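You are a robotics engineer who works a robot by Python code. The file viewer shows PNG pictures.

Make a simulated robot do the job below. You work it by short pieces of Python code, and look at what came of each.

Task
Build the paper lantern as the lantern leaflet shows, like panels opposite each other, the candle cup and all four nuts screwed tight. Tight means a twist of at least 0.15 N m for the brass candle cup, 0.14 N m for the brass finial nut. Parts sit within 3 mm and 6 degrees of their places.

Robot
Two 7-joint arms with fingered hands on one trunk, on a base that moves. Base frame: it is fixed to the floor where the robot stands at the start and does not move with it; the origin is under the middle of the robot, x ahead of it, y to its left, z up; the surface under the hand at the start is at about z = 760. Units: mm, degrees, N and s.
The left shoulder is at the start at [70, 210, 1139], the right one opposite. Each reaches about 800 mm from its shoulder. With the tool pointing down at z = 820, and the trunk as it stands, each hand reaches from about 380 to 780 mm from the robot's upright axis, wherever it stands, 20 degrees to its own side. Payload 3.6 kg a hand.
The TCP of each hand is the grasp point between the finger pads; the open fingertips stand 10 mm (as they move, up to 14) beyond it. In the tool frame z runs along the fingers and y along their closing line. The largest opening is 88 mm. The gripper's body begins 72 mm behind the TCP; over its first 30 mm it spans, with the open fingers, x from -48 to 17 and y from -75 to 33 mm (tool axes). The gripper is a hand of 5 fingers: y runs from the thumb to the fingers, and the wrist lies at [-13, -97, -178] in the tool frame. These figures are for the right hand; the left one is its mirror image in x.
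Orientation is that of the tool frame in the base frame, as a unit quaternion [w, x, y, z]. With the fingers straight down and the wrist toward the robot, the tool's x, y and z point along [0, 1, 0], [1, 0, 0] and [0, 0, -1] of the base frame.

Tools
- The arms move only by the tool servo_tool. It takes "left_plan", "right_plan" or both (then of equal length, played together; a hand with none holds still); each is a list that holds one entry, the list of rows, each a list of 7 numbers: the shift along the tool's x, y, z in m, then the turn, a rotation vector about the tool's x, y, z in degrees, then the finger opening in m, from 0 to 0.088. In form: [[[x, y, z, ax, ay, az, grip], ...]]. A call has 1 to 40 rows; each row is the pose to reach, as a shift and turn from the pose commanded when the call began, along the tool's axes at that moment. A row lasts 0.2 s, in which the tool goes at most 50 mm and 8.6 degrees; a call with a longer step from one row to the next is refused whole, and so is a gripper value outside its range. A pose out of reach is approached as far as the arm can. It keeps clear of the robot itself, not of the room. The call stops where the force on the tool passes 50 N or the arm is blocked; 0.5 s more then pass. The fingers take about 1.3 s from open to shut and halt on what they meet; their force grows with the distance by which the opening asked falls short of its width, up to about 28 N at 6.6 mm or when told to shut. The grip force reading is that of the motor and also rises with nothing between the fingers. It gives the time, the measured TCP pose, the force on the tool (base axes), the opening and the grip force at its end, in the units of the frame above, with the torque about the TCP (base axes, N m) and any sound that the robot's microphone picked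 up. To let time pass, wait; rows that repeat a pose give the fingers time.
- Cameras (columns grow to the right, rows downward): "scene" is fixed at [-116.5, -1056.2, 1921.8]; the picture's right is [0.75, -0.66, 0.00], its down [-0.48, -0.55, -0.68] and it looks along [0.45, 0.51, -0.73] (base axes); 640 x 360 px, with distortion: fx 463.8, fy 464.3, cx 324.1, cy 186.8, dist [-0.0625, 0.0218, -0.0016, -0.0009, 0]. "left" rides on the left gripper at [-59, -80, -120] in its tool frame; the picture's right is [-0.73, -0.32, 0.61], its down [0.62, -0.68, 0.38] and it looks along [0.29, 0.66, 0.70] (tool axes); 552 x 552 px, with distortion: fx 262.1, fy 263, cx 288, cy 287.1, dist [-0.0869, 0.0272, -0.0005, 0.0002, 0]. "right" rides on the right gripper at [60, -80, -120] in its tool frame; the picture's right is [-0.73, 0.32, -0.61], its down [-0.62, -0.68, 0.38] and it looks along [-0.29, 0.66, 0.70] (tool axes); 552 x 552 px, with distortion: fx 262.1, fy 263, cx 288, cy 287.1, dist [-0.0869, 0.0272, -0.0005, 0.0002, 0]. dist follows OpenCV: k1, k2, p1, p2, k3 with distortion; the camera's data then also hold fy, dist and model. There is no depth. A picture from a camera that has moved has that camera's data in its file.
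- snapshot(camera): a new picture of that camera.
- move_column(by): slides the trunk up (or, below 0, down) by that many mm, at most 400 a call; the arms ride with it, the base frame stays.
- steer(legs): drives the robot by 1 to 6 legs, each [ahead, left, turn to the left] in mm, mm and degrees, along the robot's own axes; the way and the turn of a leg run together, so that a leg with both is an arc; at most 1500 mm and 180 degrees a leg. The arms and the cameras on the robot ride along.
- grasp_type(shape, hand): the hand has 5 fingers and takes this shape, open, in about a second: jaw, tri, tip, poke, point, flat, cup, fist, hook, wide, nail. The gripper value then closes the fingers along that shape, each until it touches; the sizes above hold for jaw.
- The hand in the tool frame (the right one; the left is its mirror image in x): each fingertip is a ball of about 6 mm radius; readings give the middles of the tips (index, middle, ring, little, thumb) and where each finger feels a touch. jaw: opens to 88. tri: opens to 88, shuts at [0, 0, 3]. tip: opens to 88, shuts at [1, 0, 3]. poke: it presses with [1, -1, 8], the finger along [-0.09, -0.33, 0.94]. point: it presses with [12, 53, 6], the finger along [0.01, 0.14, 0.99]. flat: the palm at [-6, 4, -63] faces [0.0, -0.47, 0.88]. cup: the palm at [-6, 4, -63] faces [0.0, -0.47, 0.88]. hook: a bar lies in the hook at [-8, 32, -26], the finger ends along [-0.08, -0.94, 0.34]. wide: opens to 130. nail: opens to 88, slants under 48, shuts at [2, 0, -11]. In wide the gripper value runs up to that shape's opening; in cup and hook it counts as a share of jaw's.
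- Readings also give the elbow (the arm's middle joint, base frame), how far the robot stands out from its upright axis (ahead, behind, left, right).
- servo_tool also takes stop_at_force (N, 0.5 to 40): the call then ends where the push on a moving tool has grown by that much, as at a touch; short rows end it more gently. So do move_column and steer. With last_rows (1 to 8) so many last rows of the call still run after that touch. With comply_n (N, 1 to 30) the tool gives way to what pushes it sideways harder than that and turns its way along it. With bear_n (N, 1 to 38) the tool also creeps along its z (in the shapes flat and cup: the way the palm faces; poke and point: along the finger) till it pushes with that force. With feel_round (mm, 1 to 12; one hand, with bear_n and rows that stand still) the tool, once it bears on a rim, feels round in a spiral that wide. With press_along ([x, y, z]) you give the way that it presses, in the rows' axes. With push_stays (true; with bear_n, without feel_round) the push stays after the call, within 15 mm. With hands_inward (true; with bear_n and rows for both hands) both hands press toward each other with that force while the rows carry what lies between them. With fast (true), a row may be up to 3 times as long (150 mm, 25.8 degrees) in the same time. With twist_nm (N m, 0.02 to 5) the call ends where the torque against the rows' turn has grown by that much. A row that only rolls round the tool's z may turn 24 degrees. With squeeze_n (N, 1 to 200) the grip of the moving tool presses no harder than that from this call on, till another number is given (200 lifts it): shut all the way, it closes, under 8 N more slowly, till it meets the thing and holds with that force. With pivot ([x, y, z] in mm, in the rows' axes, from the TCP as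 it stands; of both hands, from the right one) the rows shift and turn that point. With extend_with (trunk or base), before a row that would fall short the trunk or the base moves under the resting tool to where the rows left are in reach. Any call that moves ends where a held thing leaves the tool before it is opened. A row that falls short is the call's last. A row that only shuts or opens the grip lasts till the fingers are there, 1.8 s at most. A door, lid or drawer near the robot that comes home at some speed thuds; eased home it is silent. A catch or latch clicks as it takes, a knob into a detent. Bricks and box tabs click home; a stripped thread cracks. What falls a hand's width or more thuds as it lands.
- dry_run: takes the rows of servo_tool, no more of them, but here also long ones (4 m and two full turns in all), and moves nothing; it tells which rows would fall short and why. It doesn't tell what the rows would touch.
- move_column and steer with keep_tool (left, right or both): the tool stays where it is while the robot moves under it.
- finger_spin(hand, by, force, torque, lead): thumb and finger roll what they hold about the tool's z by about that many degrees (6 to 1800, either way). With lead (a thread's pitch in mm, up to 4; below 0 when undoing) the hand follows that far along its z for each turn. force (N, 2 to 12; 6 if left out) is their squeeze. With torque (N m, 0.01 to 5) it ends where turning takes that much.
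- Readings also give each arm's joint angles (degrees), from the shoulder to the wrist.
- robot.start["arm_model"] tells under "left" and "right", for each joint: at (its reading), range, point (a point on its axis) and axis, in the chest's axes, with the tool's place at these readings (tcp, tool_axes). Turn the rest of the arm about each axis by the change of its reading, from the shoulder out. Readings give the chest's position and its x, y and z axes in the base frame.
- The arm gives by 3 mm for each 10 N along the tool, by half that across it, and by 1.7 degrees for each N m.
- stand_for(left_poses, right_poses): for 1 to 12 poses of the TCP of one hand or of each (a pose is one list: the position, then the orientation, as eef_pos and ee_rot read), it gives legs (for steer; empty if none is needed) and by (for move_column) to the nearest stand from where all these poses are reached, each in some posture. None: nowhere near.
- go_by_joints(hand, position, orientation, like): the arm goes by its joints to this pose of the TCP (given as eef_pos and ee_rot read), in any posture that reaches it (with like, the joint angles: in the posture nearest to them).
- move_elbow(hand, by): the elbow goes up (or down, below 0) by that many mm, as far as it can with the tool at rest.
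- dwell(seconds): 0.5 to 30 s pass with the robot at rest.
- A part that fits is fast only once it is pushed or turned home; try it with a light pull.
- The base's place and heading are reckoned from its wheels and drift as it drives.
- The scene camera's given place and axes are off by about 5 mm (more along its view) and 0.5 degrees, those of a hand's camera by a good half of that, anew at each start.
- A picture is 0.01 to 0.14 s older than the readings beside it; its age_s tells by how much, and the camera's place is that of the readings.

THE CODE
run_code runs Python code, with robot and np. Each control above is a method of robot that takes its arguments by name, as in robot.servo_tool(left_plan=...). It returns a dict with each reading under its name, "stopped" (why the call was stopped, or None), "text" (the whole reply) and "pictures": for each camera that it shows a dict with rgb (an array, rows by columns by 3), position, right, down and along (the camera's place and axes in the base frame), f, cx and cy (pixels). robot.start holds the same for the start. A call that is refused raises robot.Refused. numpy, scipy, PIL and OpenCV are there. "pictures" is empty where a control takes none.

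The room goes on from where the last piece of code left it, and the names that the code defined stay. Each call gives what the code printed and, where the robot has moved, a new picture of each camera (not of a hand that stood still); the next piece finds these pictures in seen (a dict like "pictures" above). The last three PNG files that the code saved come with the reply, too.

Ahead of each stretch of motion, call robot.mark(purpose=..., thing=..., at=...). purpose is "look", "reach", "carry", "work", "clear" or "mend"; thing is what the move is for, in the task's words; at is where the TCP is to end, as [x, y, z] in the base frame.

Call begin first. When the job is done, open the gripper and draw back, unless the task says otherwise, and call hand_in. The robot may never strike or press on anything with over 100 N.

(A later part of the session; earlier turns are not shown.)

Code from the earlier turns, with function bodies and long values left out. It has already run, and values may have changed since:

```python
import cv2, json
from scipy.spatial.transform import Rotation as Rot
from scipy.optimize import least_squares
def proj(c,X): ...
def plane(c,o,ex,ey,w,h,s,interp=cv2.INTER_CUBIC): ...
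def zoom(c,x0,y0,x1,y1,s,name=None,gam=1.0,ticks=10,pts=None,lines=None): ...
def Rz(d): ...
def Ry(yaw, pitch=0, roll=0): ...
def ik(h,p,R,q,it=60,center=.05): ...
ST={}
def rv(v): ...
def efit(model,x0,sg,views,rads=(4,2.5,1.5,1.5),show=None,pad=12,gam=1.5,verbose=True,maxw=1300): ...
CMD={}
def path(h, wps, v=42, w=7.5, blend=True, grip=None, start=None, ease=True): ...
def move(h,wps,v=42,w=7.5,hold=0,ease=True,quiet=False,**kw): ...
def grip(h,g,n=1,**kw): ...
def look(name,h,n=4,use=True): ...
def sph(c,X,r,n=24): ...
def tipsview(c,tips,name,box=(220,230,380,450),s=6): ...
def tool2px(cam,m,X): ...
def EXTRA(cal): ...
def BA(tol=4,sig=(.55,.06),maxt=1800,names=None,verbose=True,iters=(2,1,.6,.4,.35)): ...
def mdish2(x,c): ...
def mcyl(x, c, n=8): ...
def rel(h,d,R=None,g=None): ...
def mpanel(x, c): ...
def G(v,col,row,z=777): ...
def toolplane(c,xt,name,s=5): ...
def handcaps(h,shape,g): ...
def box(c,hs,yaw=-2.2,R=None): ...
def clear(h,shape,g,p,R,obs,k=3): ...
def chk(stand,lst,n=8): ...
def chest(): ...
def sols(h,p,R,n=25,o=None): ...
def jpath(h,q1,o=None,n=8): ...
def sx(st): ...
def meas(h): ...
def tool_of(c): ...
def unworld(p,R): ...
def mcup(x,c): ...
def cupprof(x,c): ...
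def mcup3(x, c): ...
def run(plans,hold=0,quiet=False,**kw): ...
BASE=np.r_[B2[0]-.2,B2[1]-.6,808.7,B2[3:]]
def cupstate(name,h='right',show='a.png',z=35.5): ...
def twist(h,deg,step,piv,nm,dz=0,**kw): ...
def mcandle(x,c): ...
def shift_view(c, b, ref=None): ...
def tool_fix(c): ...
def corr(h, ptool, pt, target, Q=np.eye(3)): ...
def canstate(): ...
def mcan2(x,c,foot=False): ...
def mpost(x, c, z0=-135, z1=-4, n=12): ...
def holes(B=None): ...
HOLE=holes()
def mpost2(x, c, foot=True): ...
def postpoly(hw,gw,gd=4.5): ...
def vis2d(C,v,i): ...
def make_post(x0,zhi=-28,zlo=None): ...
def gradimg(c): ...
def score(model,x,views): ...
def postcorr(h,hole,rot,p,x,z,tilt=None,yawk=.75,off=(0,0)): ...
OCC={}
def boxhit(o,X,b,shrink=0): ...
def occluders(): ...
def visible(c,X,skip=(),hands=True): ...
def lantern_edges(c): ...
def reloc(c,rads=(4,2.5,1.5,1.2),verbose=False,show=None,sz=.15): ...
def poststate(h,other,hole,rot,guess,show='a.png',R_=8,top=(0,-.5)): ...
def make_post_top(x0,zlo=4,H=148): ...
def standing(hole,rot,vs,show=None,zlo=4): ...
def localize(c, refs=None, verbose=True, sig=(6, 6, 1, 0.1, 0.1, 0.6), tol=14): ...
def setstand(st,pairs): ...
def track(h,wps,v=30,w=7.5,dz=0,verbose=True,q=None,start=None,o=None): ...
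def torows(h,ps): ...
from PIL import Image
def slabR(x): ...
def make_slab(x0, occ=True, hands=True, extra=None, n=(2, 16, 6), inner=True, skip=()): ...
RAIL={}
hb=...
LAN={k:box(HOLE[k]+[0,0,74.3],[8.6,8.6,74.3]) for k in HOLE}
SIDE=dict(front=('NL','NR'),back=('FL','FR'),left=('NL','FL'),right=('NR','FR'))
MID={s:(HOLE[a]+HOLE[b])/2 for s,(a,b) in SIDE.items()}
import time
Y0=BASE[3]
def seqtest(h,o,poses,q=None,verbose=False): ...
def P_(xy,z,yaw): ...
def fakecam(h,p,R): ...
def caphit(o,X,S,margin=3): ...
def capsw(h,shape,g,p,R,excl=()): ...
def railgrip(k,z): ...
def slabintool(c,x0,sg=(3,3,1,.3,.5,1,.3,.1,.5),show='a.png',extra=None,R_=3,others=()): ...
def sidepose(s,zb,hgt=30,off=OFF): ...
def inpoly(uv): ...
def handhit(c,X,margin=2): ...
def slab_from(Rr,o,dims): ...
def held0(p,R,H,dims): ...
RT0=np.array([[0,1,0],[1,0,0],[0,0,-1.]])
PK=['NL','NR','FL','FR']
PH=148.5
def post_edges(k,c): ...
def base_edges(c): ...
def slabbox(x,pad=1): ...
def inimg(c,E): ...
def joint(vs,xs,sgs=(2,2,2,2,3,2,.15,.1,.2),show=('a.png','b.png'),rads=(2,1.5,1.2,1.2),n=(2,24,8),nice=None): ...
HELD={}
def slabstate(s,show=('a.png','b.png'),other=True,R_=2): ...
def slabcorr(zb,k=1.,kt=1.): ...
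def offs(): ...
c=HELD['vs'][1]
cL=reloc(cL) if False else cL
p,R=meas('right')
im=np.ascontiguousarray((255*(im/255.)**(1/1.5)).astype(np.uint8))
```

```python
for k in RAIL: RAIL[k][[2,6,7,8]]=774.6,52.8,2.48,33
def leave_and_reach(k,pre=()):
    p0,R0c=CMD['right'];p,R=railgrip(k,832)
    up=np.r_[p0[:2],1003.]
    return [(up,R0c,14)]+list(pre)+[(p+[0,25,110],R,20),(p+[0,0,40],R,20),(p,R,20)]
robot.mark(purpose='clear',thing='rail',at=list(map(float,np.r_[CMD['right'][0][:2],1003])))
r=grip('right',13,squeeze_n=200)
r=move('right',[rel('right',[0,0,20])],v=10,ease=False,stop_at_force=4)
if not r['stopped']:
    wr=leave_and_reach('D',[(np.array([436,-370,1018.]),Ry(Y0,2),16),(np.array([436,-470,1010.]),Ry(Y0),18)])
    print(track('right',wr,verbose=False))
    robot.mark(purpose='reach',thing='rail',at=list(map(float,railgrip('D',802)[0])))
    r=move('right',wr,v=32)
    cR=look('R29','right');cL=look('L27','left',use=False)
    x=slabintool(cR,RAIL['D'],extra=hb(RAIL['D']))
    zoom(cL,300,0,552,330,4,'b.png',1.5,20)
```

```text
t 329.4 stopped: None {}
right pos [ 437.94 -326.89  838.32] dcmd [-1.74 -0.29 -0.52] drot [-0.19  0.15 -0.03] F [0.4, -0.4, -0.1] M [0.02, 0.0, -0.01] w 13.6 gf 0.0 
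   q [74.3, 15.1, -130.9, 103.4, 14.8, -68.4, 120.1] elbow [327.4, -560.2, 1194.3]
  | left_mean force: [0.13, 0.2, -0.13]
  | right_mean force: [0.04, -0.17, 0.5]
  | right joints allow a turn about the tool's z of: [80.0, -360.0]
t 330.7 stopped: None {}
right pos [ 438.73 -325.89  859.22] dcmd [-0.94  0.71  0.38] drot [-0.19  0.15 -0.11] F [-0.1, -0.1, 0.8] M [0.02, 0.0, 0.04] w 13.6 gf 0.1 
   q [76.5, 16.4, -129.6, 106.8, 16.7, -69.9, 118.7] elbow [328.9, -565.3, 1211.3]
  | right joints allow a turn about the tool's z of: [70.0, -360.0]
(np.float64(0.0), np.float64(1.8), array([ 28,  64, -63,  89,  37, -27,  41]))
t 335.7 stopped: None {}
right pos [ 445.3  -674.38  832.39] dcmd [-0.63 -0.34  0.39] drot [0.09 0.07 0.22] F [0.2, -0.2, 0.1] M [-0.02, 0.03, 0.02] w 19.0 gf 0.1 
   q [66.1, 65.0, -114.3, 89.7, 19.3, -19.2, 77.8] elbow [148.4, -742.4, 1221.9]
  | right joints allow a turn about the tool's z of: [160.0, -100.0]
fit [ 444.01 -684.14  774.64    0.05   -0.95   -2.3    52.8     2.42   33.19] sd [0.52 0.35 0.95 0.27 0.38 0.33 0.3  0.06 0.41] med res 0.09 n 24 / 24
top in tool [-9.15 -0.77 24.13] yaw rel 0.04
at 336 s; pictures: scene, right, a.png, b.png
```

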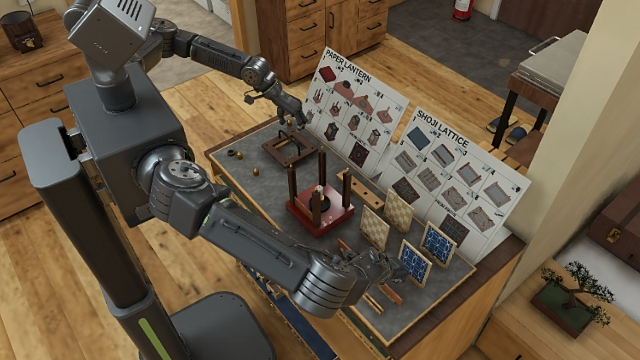

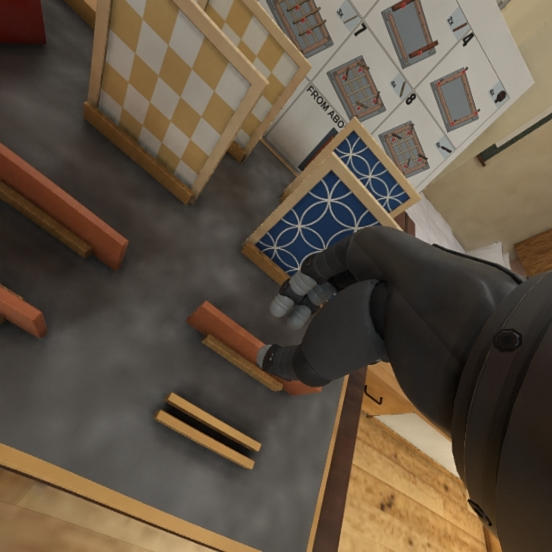

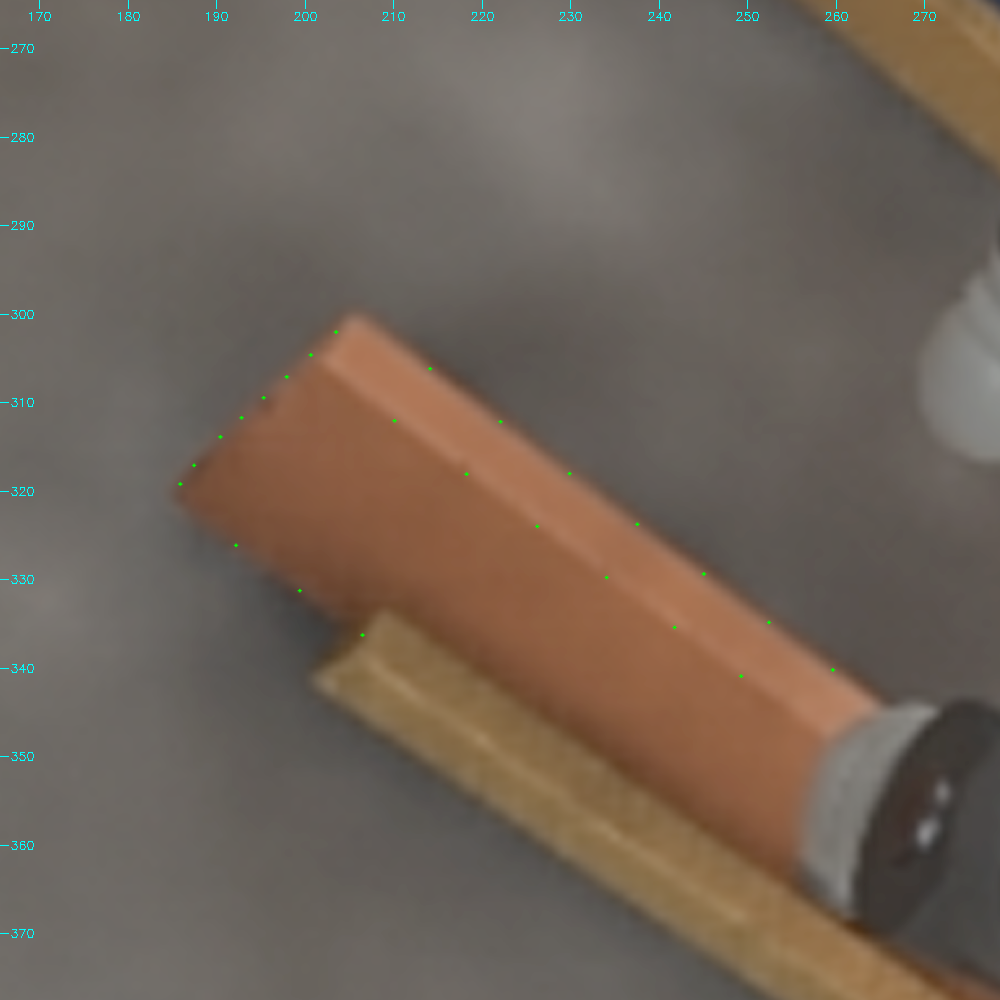

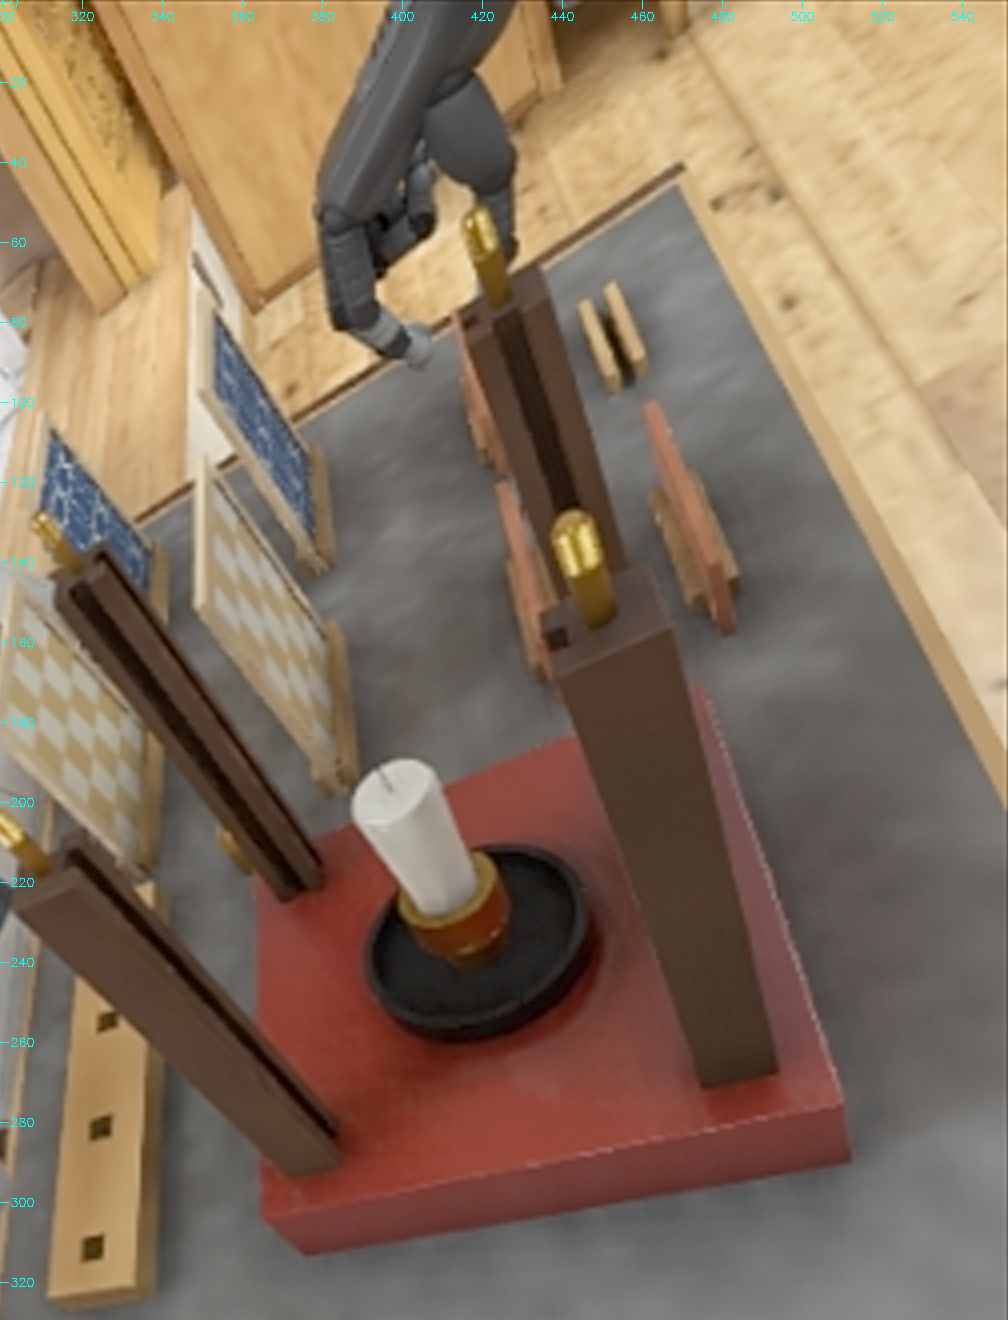

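```python
POSTS={k:v for k,v in LAN.items() if k[:2] in HOLE}
def armclear(h,p,R,q0=None,rad=48):
    oc,Q=chest();pp,RR=unworld(p,R);q,err,mg,pts=ik(h,Q.T@(pp-oc),Q.T@RR,np.array(ST[h+'_joint angles']) if q0 is None else q0,40,center=.05)
    w=p+R@[-13,-97,-178];e=Q@pts[3]+oc;X=w+np.linspace(0,1,30)[:,None]*(e-w)
    return min((round(np.linalg.norm(X-(HOLE[k]+[0,0,169]),axis=1).min()-rad-3,1),k) for k in HOLE),np.round(e),round(mg)
for s,yaw in dict(back=0,left=90,right=90).items():
    R=Ry(Y0+yaw,3.8)
    for z in(30,45):
        p=MID[s]+R[:,0]*11+[0,0,z];print(s,z,clear('right','tri',12,p,R,POSTS,3),armclear('right',p,R))
RAIL['D']=x
r=move('right',[rel('right',[-.4,1.8,-30.5],g=16)],v=10,stop_at_force=4)
cR=look('tmpr','right',use=False);x=slabintool(cR,RAIL['D'],extra=hb(RAIL['D']),show=None)
```

```text
back 30 [(-3.8, 'NL', 'cam'), (3.6, 'NLs', 'cam'), (6.7, 'NRs', 'wrist')] ((np.float64(3.2), 'NR'), array([ 278., -559., 1110.]), 23)
back 45 [(3.6, 'NLs', 'cam'), (4.6, 'NL', 'cam'), (13.9, 'FR', 'palm')] ((np.float64(14.8), 'NR'), array([ 283., -565., 1119.]), 21)
left 30 [(-3.8, 'NR', 'cam'), (3.6, 'NRs', 'cam'), (6.7, 'FRs', 'wrist')] ((np.float64(14.1), 'FR'), array([ 331., -548., 1195.]), 25)
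left 45 [(3.6, 'NRs', 'cam'), (4.6, 'NR', 'cam'), (13.9, 'FL', 'palm')] ((np.float64(22.6), 'FR'), array([ 335., -552., 1210.]), 23)
right 30 [(13.9, 'FR', 'palm'), (19.8, 'NR', 'palm'), (38.5, 'FRs', 'palm')] ((np.float64(75.4), 'FR'), array([ 298., -621., 1200.]), 27)
right 45 [(13.9, 'FR', 'palm'), (19.8, 'NR', 'palm'), (29.0, 'FRs', 'palm')] ((np.float64(80.0), 'FR'), array([ 291., -631., 1200.]), 33)
t 337.6 stopped: None {}
right pos [ 445.2  -673.17  801.69] dcmd [-0.33 -0.94  0.19] drot [0.09 0.07 0.22] F [-0.2, 0.2, 0.1] M [0.03, 0.0, 0.02] w 16.4 gf 0.0 
   q [58.7, 61.7, -109.3, 84.4, 13.8, -17.8, 81.7] elbow [153.9, -736.5, 1199.4]
  | right joints allow a turn about the tool's z of: [150.0, -90.0]
fit [ 445.29 -684.33  774.63    0.11   -0.92   -2.28   52.8     2.37   33.24] sd [0.61 0.35 0.92 0.25 0.4  0.42 0.3  0.06 0.37] med res 0.09 n 21 / 22
top in tool [-12.69  -0.49  -5.37] yaw rel 0.10
at 338 s; pictures: scene, right
```

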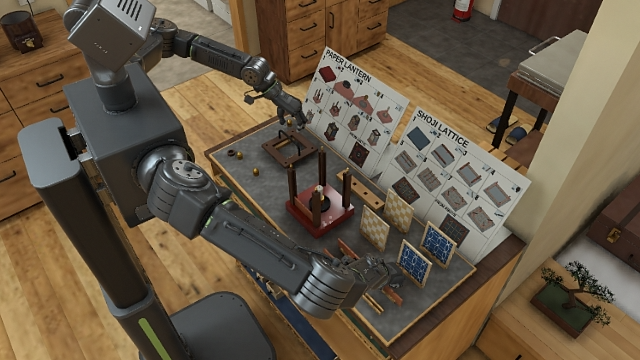

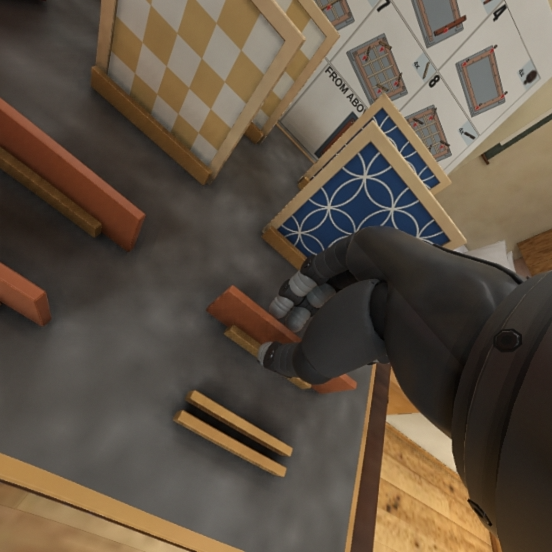

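```python
r=grip('right',0,squeeze_n=14)
robot.mark(purpose='carry',thing='rail',at=list(map(float,sidepose('back',30)[0])))
r=move('right',[rel('right',[0,0,14])],v=5,stop_at_force=6,ease=False)
def inhand(H,dims,show='a.png',sg=(2,.4,1,2,1.5,1.5,0,0,0)):
    c=look('tmpr','right',use=False);p,R=tool_of(c);x0=held0(p,R,H,dims);m=make_slab(x0,n=(2,24,8))
    x=efit(m,x0,sg,[c],rads=(3,2,1.2,1.2),show=show,verbose=False);H=(R.T@(x[:3]-p),R.T@slabR(x))
    print('in hand',H[0],Rot.from_matrix(H[1]@RT0.T).as_rotvec(degrees=True));return H
H1=HELD['H'];print(H1[0],Rot.from_matrix(H1[1]@RT0.T).as_rotvec(degrees=True))
HELD['H']=inhand((np.array([-12.7,-1.3,28.5]),rv([3.5,0,0])@RT0),HELD['dims'])
```

```text
t 339.1 stopped: None {}
right pos [ 445.3  -673.07  801.49] dcmd [-0.23 -0.84 -0.01] drot [0.09 0.07 0.22] F [0.1, -1.0, 0.2] M [-0.01, 0.0, -0.02] w 0.0 gf 13.7 
   q [58.6, 61.7, -109.2, 84.4, 13.6, -17.8, 81.8] elbow [153.9, -736.5, 1199.4]
  | left_mean force: [0.02, 0.17, -0.1]
  | right_mean force: [-0.06, -0.11, 0.26]
  | right_touch: [[8.2, 2.4, 3.9], [-6.5, 2.8, 3.7], -, -, [-0.4, -1.8, 2.8]]
  | right joints allow a turn about the tool's z of: [150.0, -90.0]
t 340.4 stopped: None {}
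right pos [ 444.79 -670.48  815.39] dcmd [-0.73  1.76 -0.11] drot [0.09 0.07 0.22] F [-0.2, -0.6, 0.4] M [0.03, 0.02, -0.01] w 0.0 gf 14.2 
   q [61.9, 62.9, -112.1, 86.9, 14.3, -18.7, 82.1] elbow [156.1, -738.4, 1212.2]
  | right_touch: [[8.4, 3.2, 3.1], [-10.4, 2.5, 2.2], -, -, [0.2, -1.3, 2.8]]
  | right joints allow a turn about the tool's z of: [160.0, -100.0]
[-11.    -1.4   29.36] [3.7  1.33 1.52]
in hand [-12.35  -2.21  27.52] [ 5.34  1.2  -0.1 ]
at 340 s; pictures: scene, right, a.png
```

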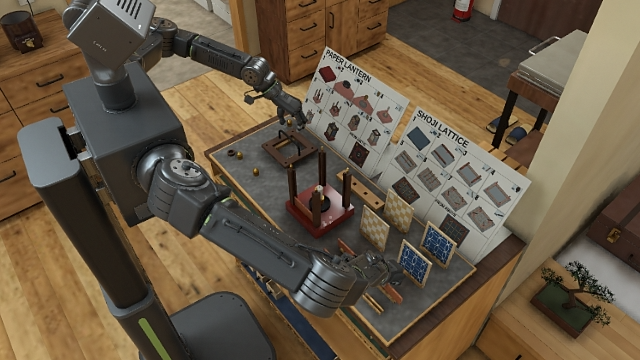

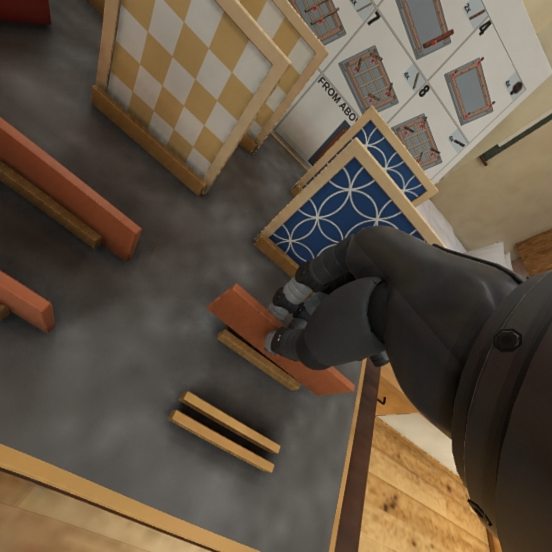

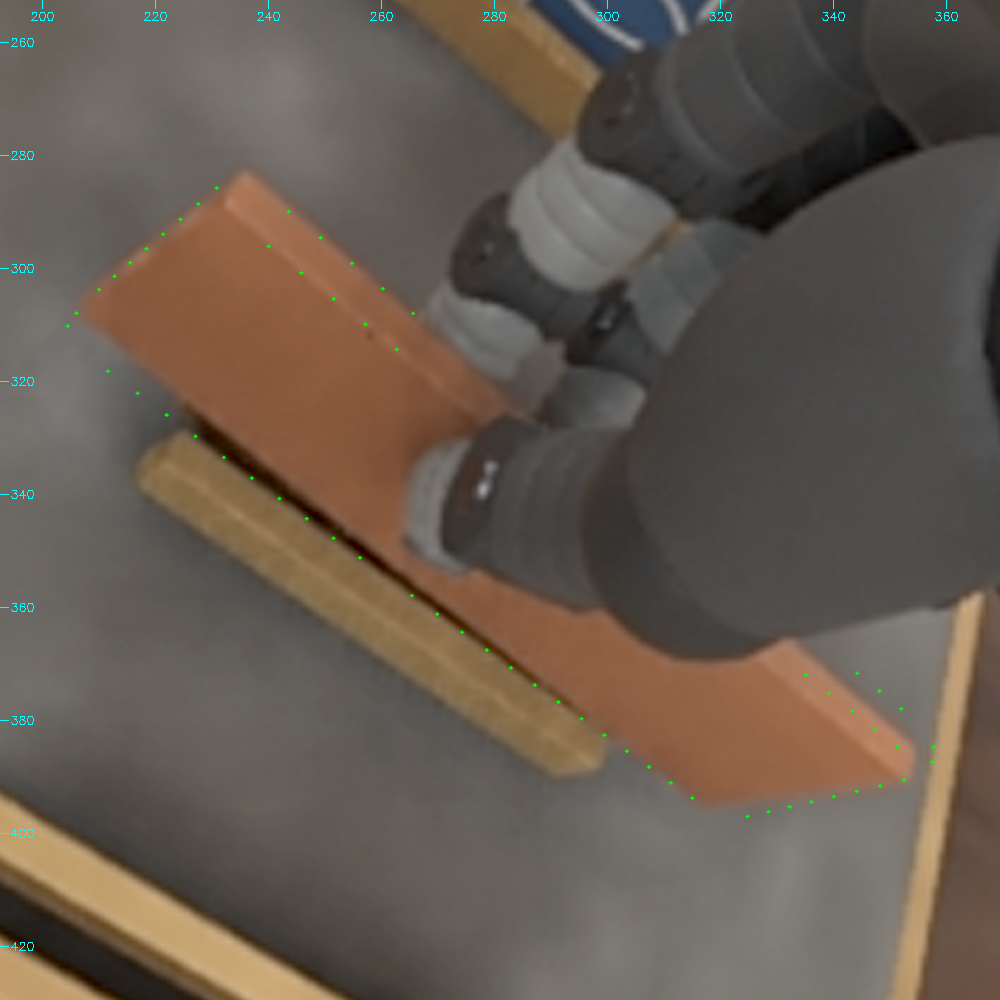

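```python
HELD['H']=(np.array([-12.5,-.8,28.8]),rv([2.5,1.,1.5])@RT0)
def hoverpose(s,zb):
    Rg=Rz(BASE[3]+(0 if s in('front','back') else 90));R=Rg@HELD['H'][1].T
    return MID[s]+[0,0,zb]-R@HELD['H'][0],R
pT,RT=hoverpose('back',PH+26)
wr=[(np.array([448,-655,900.]),RT),(np.array([475,-580,985.]),RT),(np.array([525,-450,1030.]),RT),(pT+[-3,-15,10],RT),(pT,RT)]
print(track('right',wr,verbose=False))
r=move('right',wr,v=36)
xs=slabstate('back')
```

```text
(np.float64(0.0), np.float64(13.6), array([  85,   23, -105,  100,   41,  -67,   86]))
t 344.7 stopped: None {}
right pos [ 552.62 -329.03 1010.74] dcmd [-2.05 -1.38 -1.04] drot [-0.07  0.2  -0.08] F [0.1, -0.3, 0.7] M [0.03, 0.0, -0.02] w 0.0 gf 14.6 
   q [86.5, 23.3, -105.2, 101.6, 42.0, -68.0, 86.3] elbow [326.3, -594.0, 1264.6]
  | right_touch: [[8.1, 3.0, 3.3], [-6.5, 0.8, 2.9], -, -, [1.8, -3.2, 3.2]]
  | right joints allow a turn about the tool's z of: [90.0, -50.0]
back: lateral -2.50 along 4.18 height over tops 23.8 | yaw -1.74 lean -0.01 slope 5.15 | dims [52.84  2.5  33.2 ] in tool [-9.03 -2.09 28.48] tops [ 0.1  0.3  0.2 -0.1  0.   0.2  0.  -0.5] cams [ 0.2 -0.2  0.8  0.1  0.1  0.   0.1  0.3  0.6 -0.   0.1  0. ]
at 345 s; pictures: scene, right, a.png, b.png
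```

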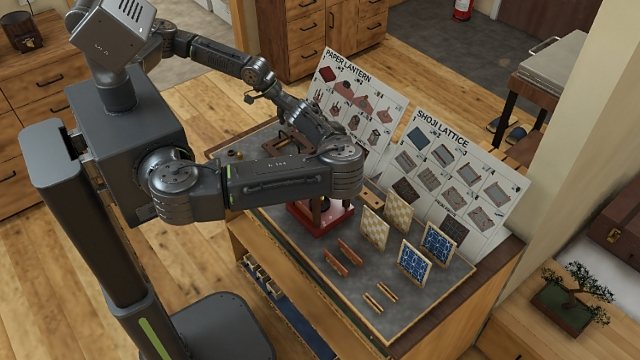

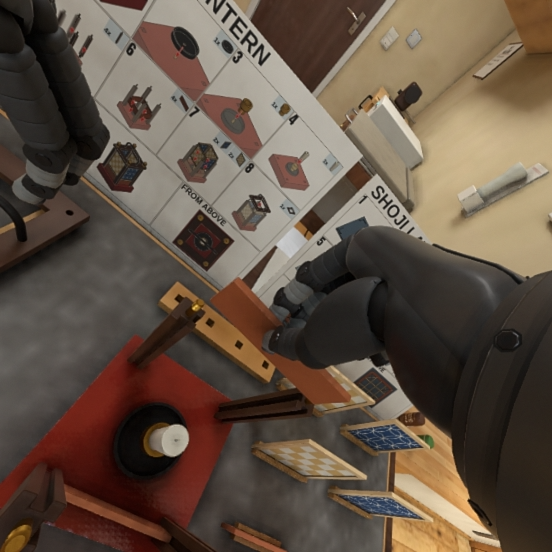

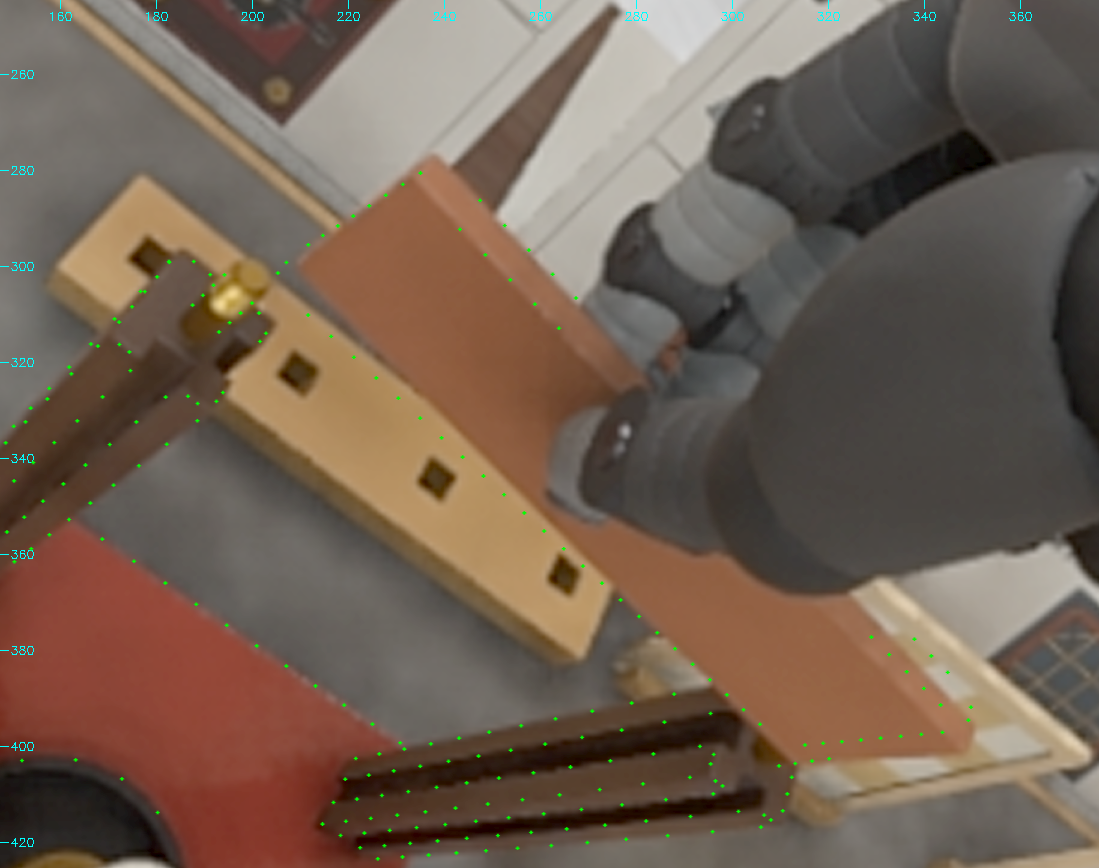

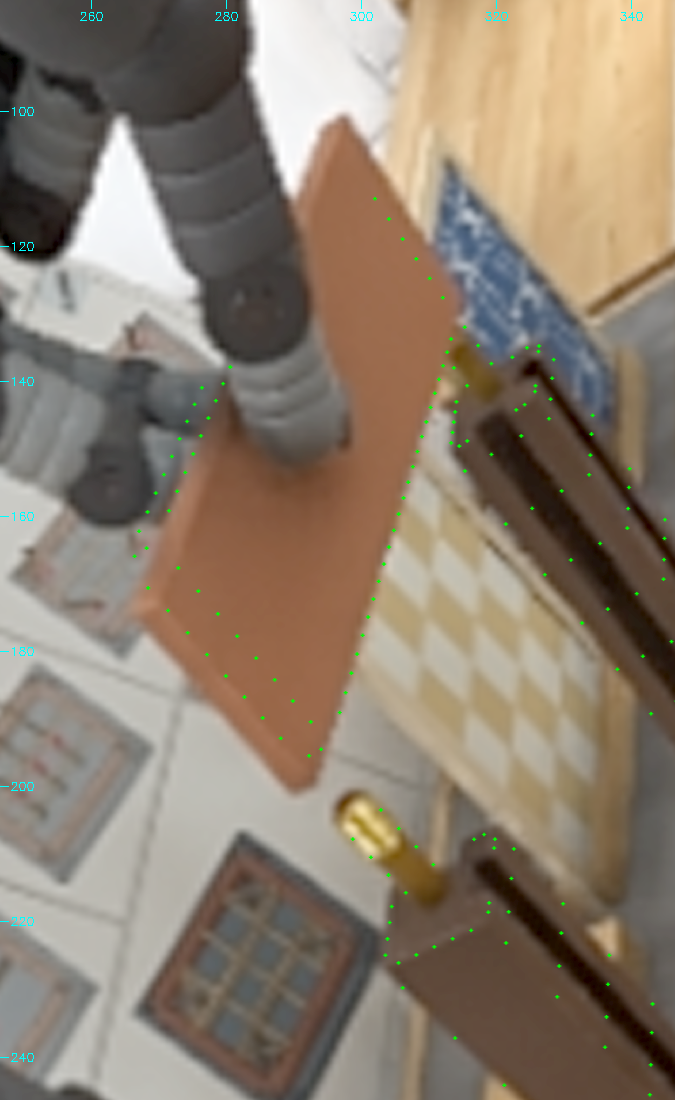

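```python
vs=HELD['vs'];print(ST['right_fingertips'],ST['right_touch'])
def corner(x,sx_,sy,sz): return x[:3]+slabR(x)@[sx_*x[7],sy*x[6],sz*x[8]]
ob=[(vs[0],(-1,1,1),(232,281)),(vs[0],(-1,1,0),(209.5,299.5)),(vs[0],(-1,-1,0),(310,404.5)),(vs[0],(-1,-1,1),(347,402)),(vs[1],(-1,1,1),(269,173)),(vs[1],(-1,1,0),(293,199.5)),(vs[1],(-1,-1,1),(298,101)),(vs[1],(-1,-1,0),(315,128))]
s=least_squares(lambda y:np.concatenate([proj(c,corner(np.r_[y,HELD['dims']],*k))-uv for c,k,uv in ob]),xs[:6]);print(s.x,s.fun.round(1))
x1=np.r_[s.x,HELD['dims']];p,R=tool_fix(vs[0]);HELD['H']=(R.T@(x1[:3]-p),R.T@slabR(x1))
xs=slabstate('back');print(Rot.from_matrix(HELD['H'][1]@RT0.T).as_rotvec(degrees=True))
```

```text
[[8.5, 7.6, 2.5], [-8.8, 5.1, 3.0], [-20.8, -2.7, -55.2], [-31.7, -5.7, -60.6], [0.7, -5.6, 3.6]] [[8.1, 3.0, 3.3], [-6.5, 0.8, 2.9], None, None, [1.8, -3.2, 3.2]]
[ 555.43 -338.52  978.95    1.14   -3.36   -9.68] [ 0.8 -0.3 -1.1  0.1  1.5 -0.6 -0.3  0.   0.3 -0.2 -0.2  0.7  0.6 -0.3  0.9  0.3]
back: lateral -0.22 along 2.12 height over tops 21.8 | yaw -6.82 lean -3.54 slope 1.28 | dims [52.74  2.42 33.  ] in tool [-11.09   0.09  30.43] tops [ 0.1  0.2  0.2 -0.2  0.1  0.2 -0.  -0.4] cams [ 0.2 -0.2  1.   0.2  0.1 -0.   0.1  0.1  0.5 -0.   0.1  0.1]
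[-1.05  1.96  8.39]
at 345 s; pictures: a.png, b.png
```

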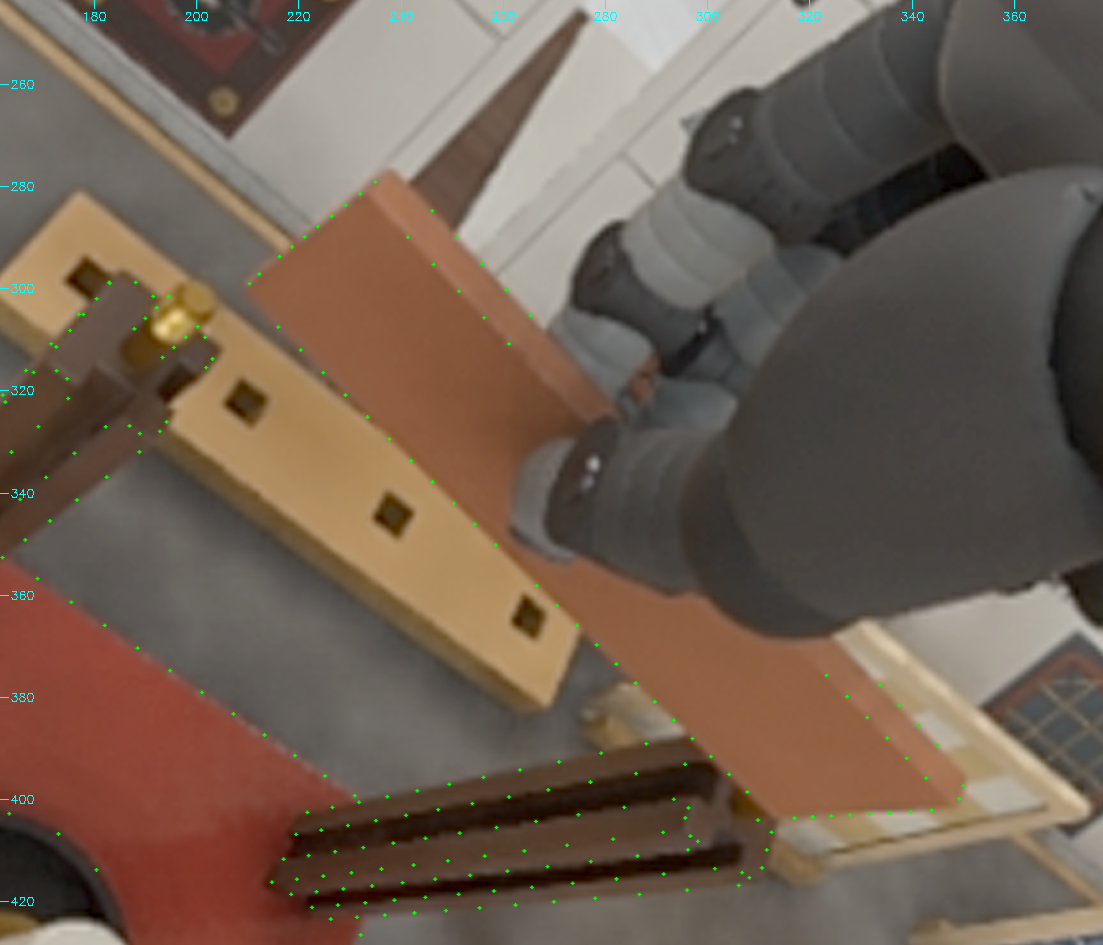

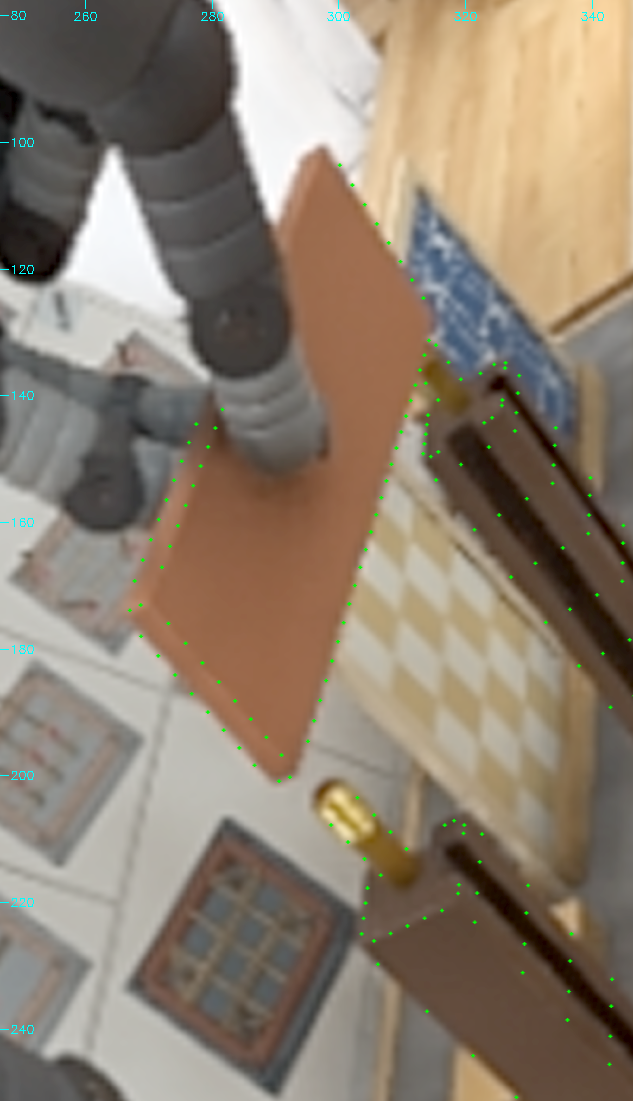

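```python
t1=slabcorr(PH+24.5);t2=slabcorr(PH+4.);print(t1[0]-CMD['right'][0])
for z in(55,62,70): print(z,clear('right','tri',12,np.r_[t2[0][:2],BASE[2]+z],t2[1],LAN,3),armclear('right',np.r_[t2[0][:2],BASE[2]+z],t2[1]))
err=(meas('right')[0]-CMD['right'][0])*[.5,.5,0];t1=(t1[0]+err,t1[1]);t2=(t2[0]+err,t2[1])
r=run({'right':path('right',[t1],v=2,w=2,ease=False)+path('right',[t2],v=4.5,start=t1,ease=False)},stop_at_force=2.5)
xs=slabstate('back')
```

```text
[ 0.57 -1.75  2.53]
55 [(4.6, 'NLs', 'cam'), (6.8, 'candle', 'thumb'), (10.9, 'wick', 'thumb')] ((np.float64(30.0), 'NR'), array([ 301., -571., 1146.]), 25)
62 [(8.9, 'NLs', 'cam'), (12.6, 'candle', 'thumb'), (14.2, 'wick', 'thumb')] ((np.float64(36.4), 'NR'), array([ 303., -573., 1151.]), 24)
70 [(15.0, 'NLs', 'cam'), (15.9, 'FL', 'palm'), (16.8, 'FR', 'f3')] ((np.float64(43.6), 'NR'), array([ 305., -575., 1157.]), 24)
t 347.0 stopped: None {}
right pos [ 553.73 -330.02  992.74] dcmd [-0.49  0.06 -1.06] drot [-0.17  0.06  0.14] F [-0.3, 0.5, 0.5] M [-0.02, 0.01, -0.03] w 0.0 gf 14.1 
   q [85.3, 23.6, -105.7, 98.4, 45.6, -62.0, 76.6] elbow [327.9, -597.4, 1260.2]
  | right_touch: [[7.9, 2.7, 2.6], [-7.6, 1.7, 2.9], -, -, [0.6, -3.5, 3.3]]
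  | right joints allow a turn about the tool's z of: [90.0, -40.0]
back: lateral 1.09 along -0.18 height over tops 1.3 | yaw 1.09 lean 1.91 slope 2.61 | dims [52.77  2.48 32.99] in tool [-12.15   1.39  32.86] tops [ 0.3  0.4  0.2 -0.2 -0.   0.3 -0.1 -0.6] cams [ 0.3 -0.3  0.8  0.2  0.2  0.  -0.   0.3  0.6 -0.   0.   0.1]
at 347 s; pictures: scene, right, a.png, b.png
```

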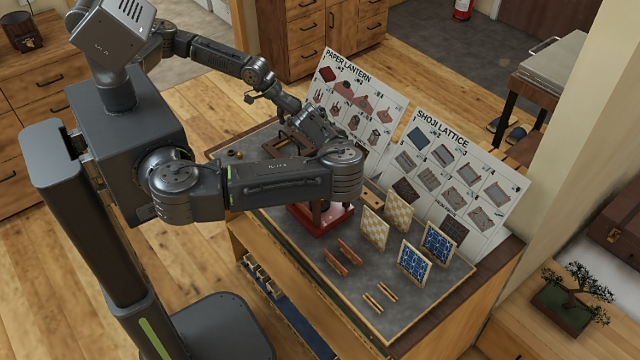

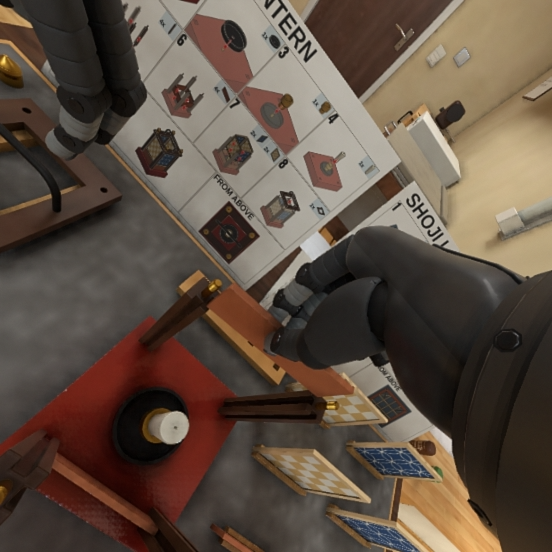

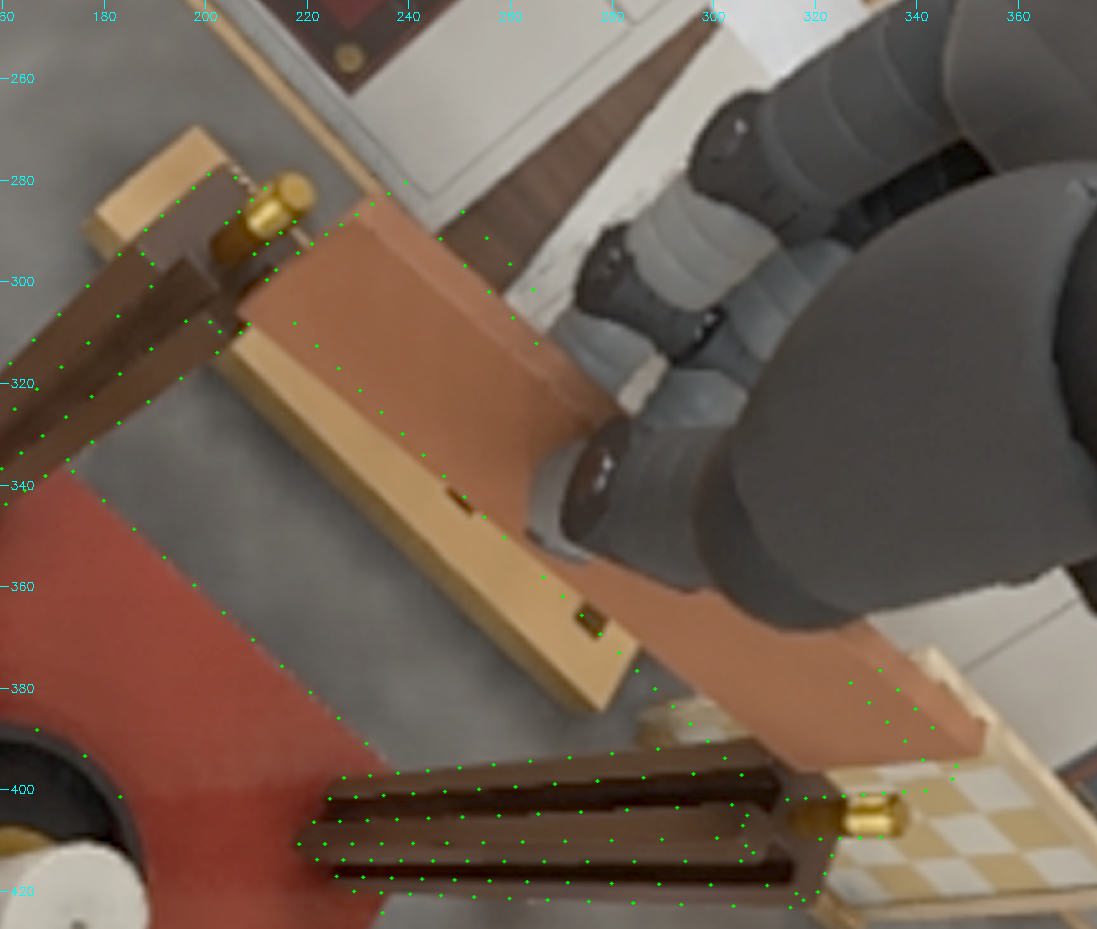

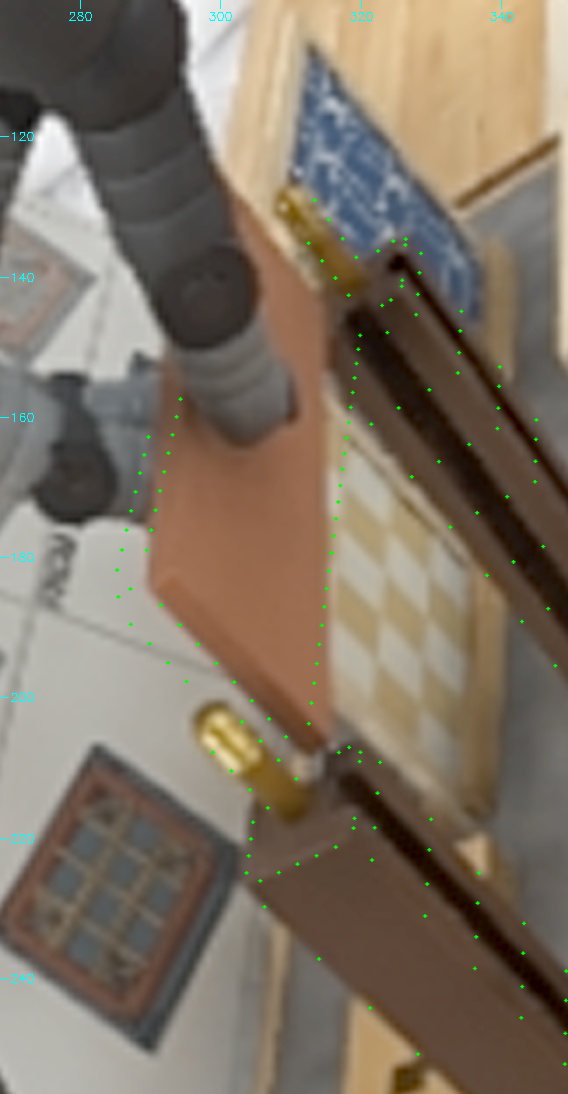

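```python
print(ST['right_fingertips'])
def slabsearch(vs,p,R,H,dims,ry=10,rl=5,rs_=3,dl=1):
    x0=held0(p,R,H,dims);m=make_slab(x0,n=(2,24,8));piv=np.array([0,0,3.]);C=[]
    for a in np.arange(-ry,ry+.1,1.):
        for l in np.arange(-rl,rl+.1,dl*1.25):
            for s_ in np.arange(-rs_,rs_+.1,dl*1.5):
                Q=rv([l,s_,a]);x=held0(p,R,(piv+Q@(H[0]-piv),Q@H[1]),dims);C.append((score(m,x,vs),x))
    C.sort(key=lambda a:-a[0]);F=[]
    for s_,x in C[:40:5]:
        x=efit(m,x,(1.5,1.5,1,1.5,2,1.5,0,0,0),vs,rads=(3,2,1.3),verbose=False);F.append((score(m,x,vs),x))
    F.sort(key=lambda a:-a[0]);return F[0][1]
def slabstate(s,show=('a.png','b.png'),other=True,wide=True,**kw):
    p,R=meas('right');xs=held0(p,R,HELD['H'],HELD['dims']);OCC['held']=slabbox(xs,3)
    vs=[reloc(look('tmp'+k,k,use=False)) for k in ['right']+(['left'] if other else [])];OCC.pop('held')
    p,R=tool_fix(vs[0])
    if wide: xs=slabsearch(vs,p,R,HELD['H'],HELD['dims'],**kw)
    else:
        xs=held0(p,R,HELD['H'],HELD['dims']);m=make_slab(xs,n=(2,24,8));xs=efit(m,xs,(1.5,1.5,1,1.5,2,1.5,0,0,0),vs,rads=(4,2.5,1.5),verbose=False)
    x=joint(vs,xs,show=show);xs=x[:9];Rr=slabR(xs);tops={k:HOLE[k]+np.r_[x[9+2*j:11+2*j],PH] for j,k in enumerate(PK)}
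    d=x[17:23];Q=rv(d[3:]);o=BASE[:3]+[0,0,100];pc=Q.T@(p-o-d[:3])+o;Rc_=Q.T@R
    HELD['H']=(Rc_.T@(xs[:3]-pc),Rc_.T@Rr)
    a,b=SIDE[s];f=np.clip((xs[2]-BASE[2])/PH,0,1);A=HOLE[a]+(tops[a]-HOLE[a])*f;B=HOLE[b]+(tops[b]-HOLE[b])*f;u=(A-B)/np.linalg.norm(A-B);u*=np.sign(u@Rr[:,1]);nrm=np.cross(u,[0,0,1]);mid=(A+B)/2
    e=xs[:3]-mid;yaw=np.degrees(np.arcsin(np.cross(u,Rr[:,1])[2]))
    print('%s: lateral %.2f along %.2f height over tops %.1f | yaw %.2f lean %.2f slope %.2f | dims'%(s,e@nrm,e@u,xs[2]-BASE[2]-PH,yaw,np.degrees(np.arcsin(Rr[:,2]@nrm)),np.degrees(np.arcsin(Rr[2,1]))),xs[6:],'in tool',HELD['H'][0],Rot.from_matrix(HELD['H'][1]@RT0.T).as_rotvec(degrees=True),'tops',x[9:17].round(1))
    HELD.update(x=xs,p=pc,mid=mid,Rg=np.c_[nrm,u,[0,0,1]],tops=tops,vs=vs);return xs
HELD['H']=(np.array([-12,-.5,29.5]),rv([1,1.,3])@RT0)
t0=time.time();xs=slabstate('back');print(time.time()-t0)
```

```text
[[8.5, 5.6, 2.2], [-8.8, 5.1, 3.0], [-20.8, -2.7, -55.2], [-31.7, -5.7, -60.6], [0.0, -7.3, 3.2]]
back: lateral 1.02 along 0.04 height over tops 3.7 | yaw 5.62 lean -0.64 slope -0.65 | dims [52.77  2.43 33.08] in tool [-11.96   1.3   30.55] [-1.46  1.41  2.78] tops [ 0.3  0.3  0.3 -0.1 -0.   0.3  0.1 -0.6]
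23.599843502044678
at 347 s; pictures: a.png, b.png
```

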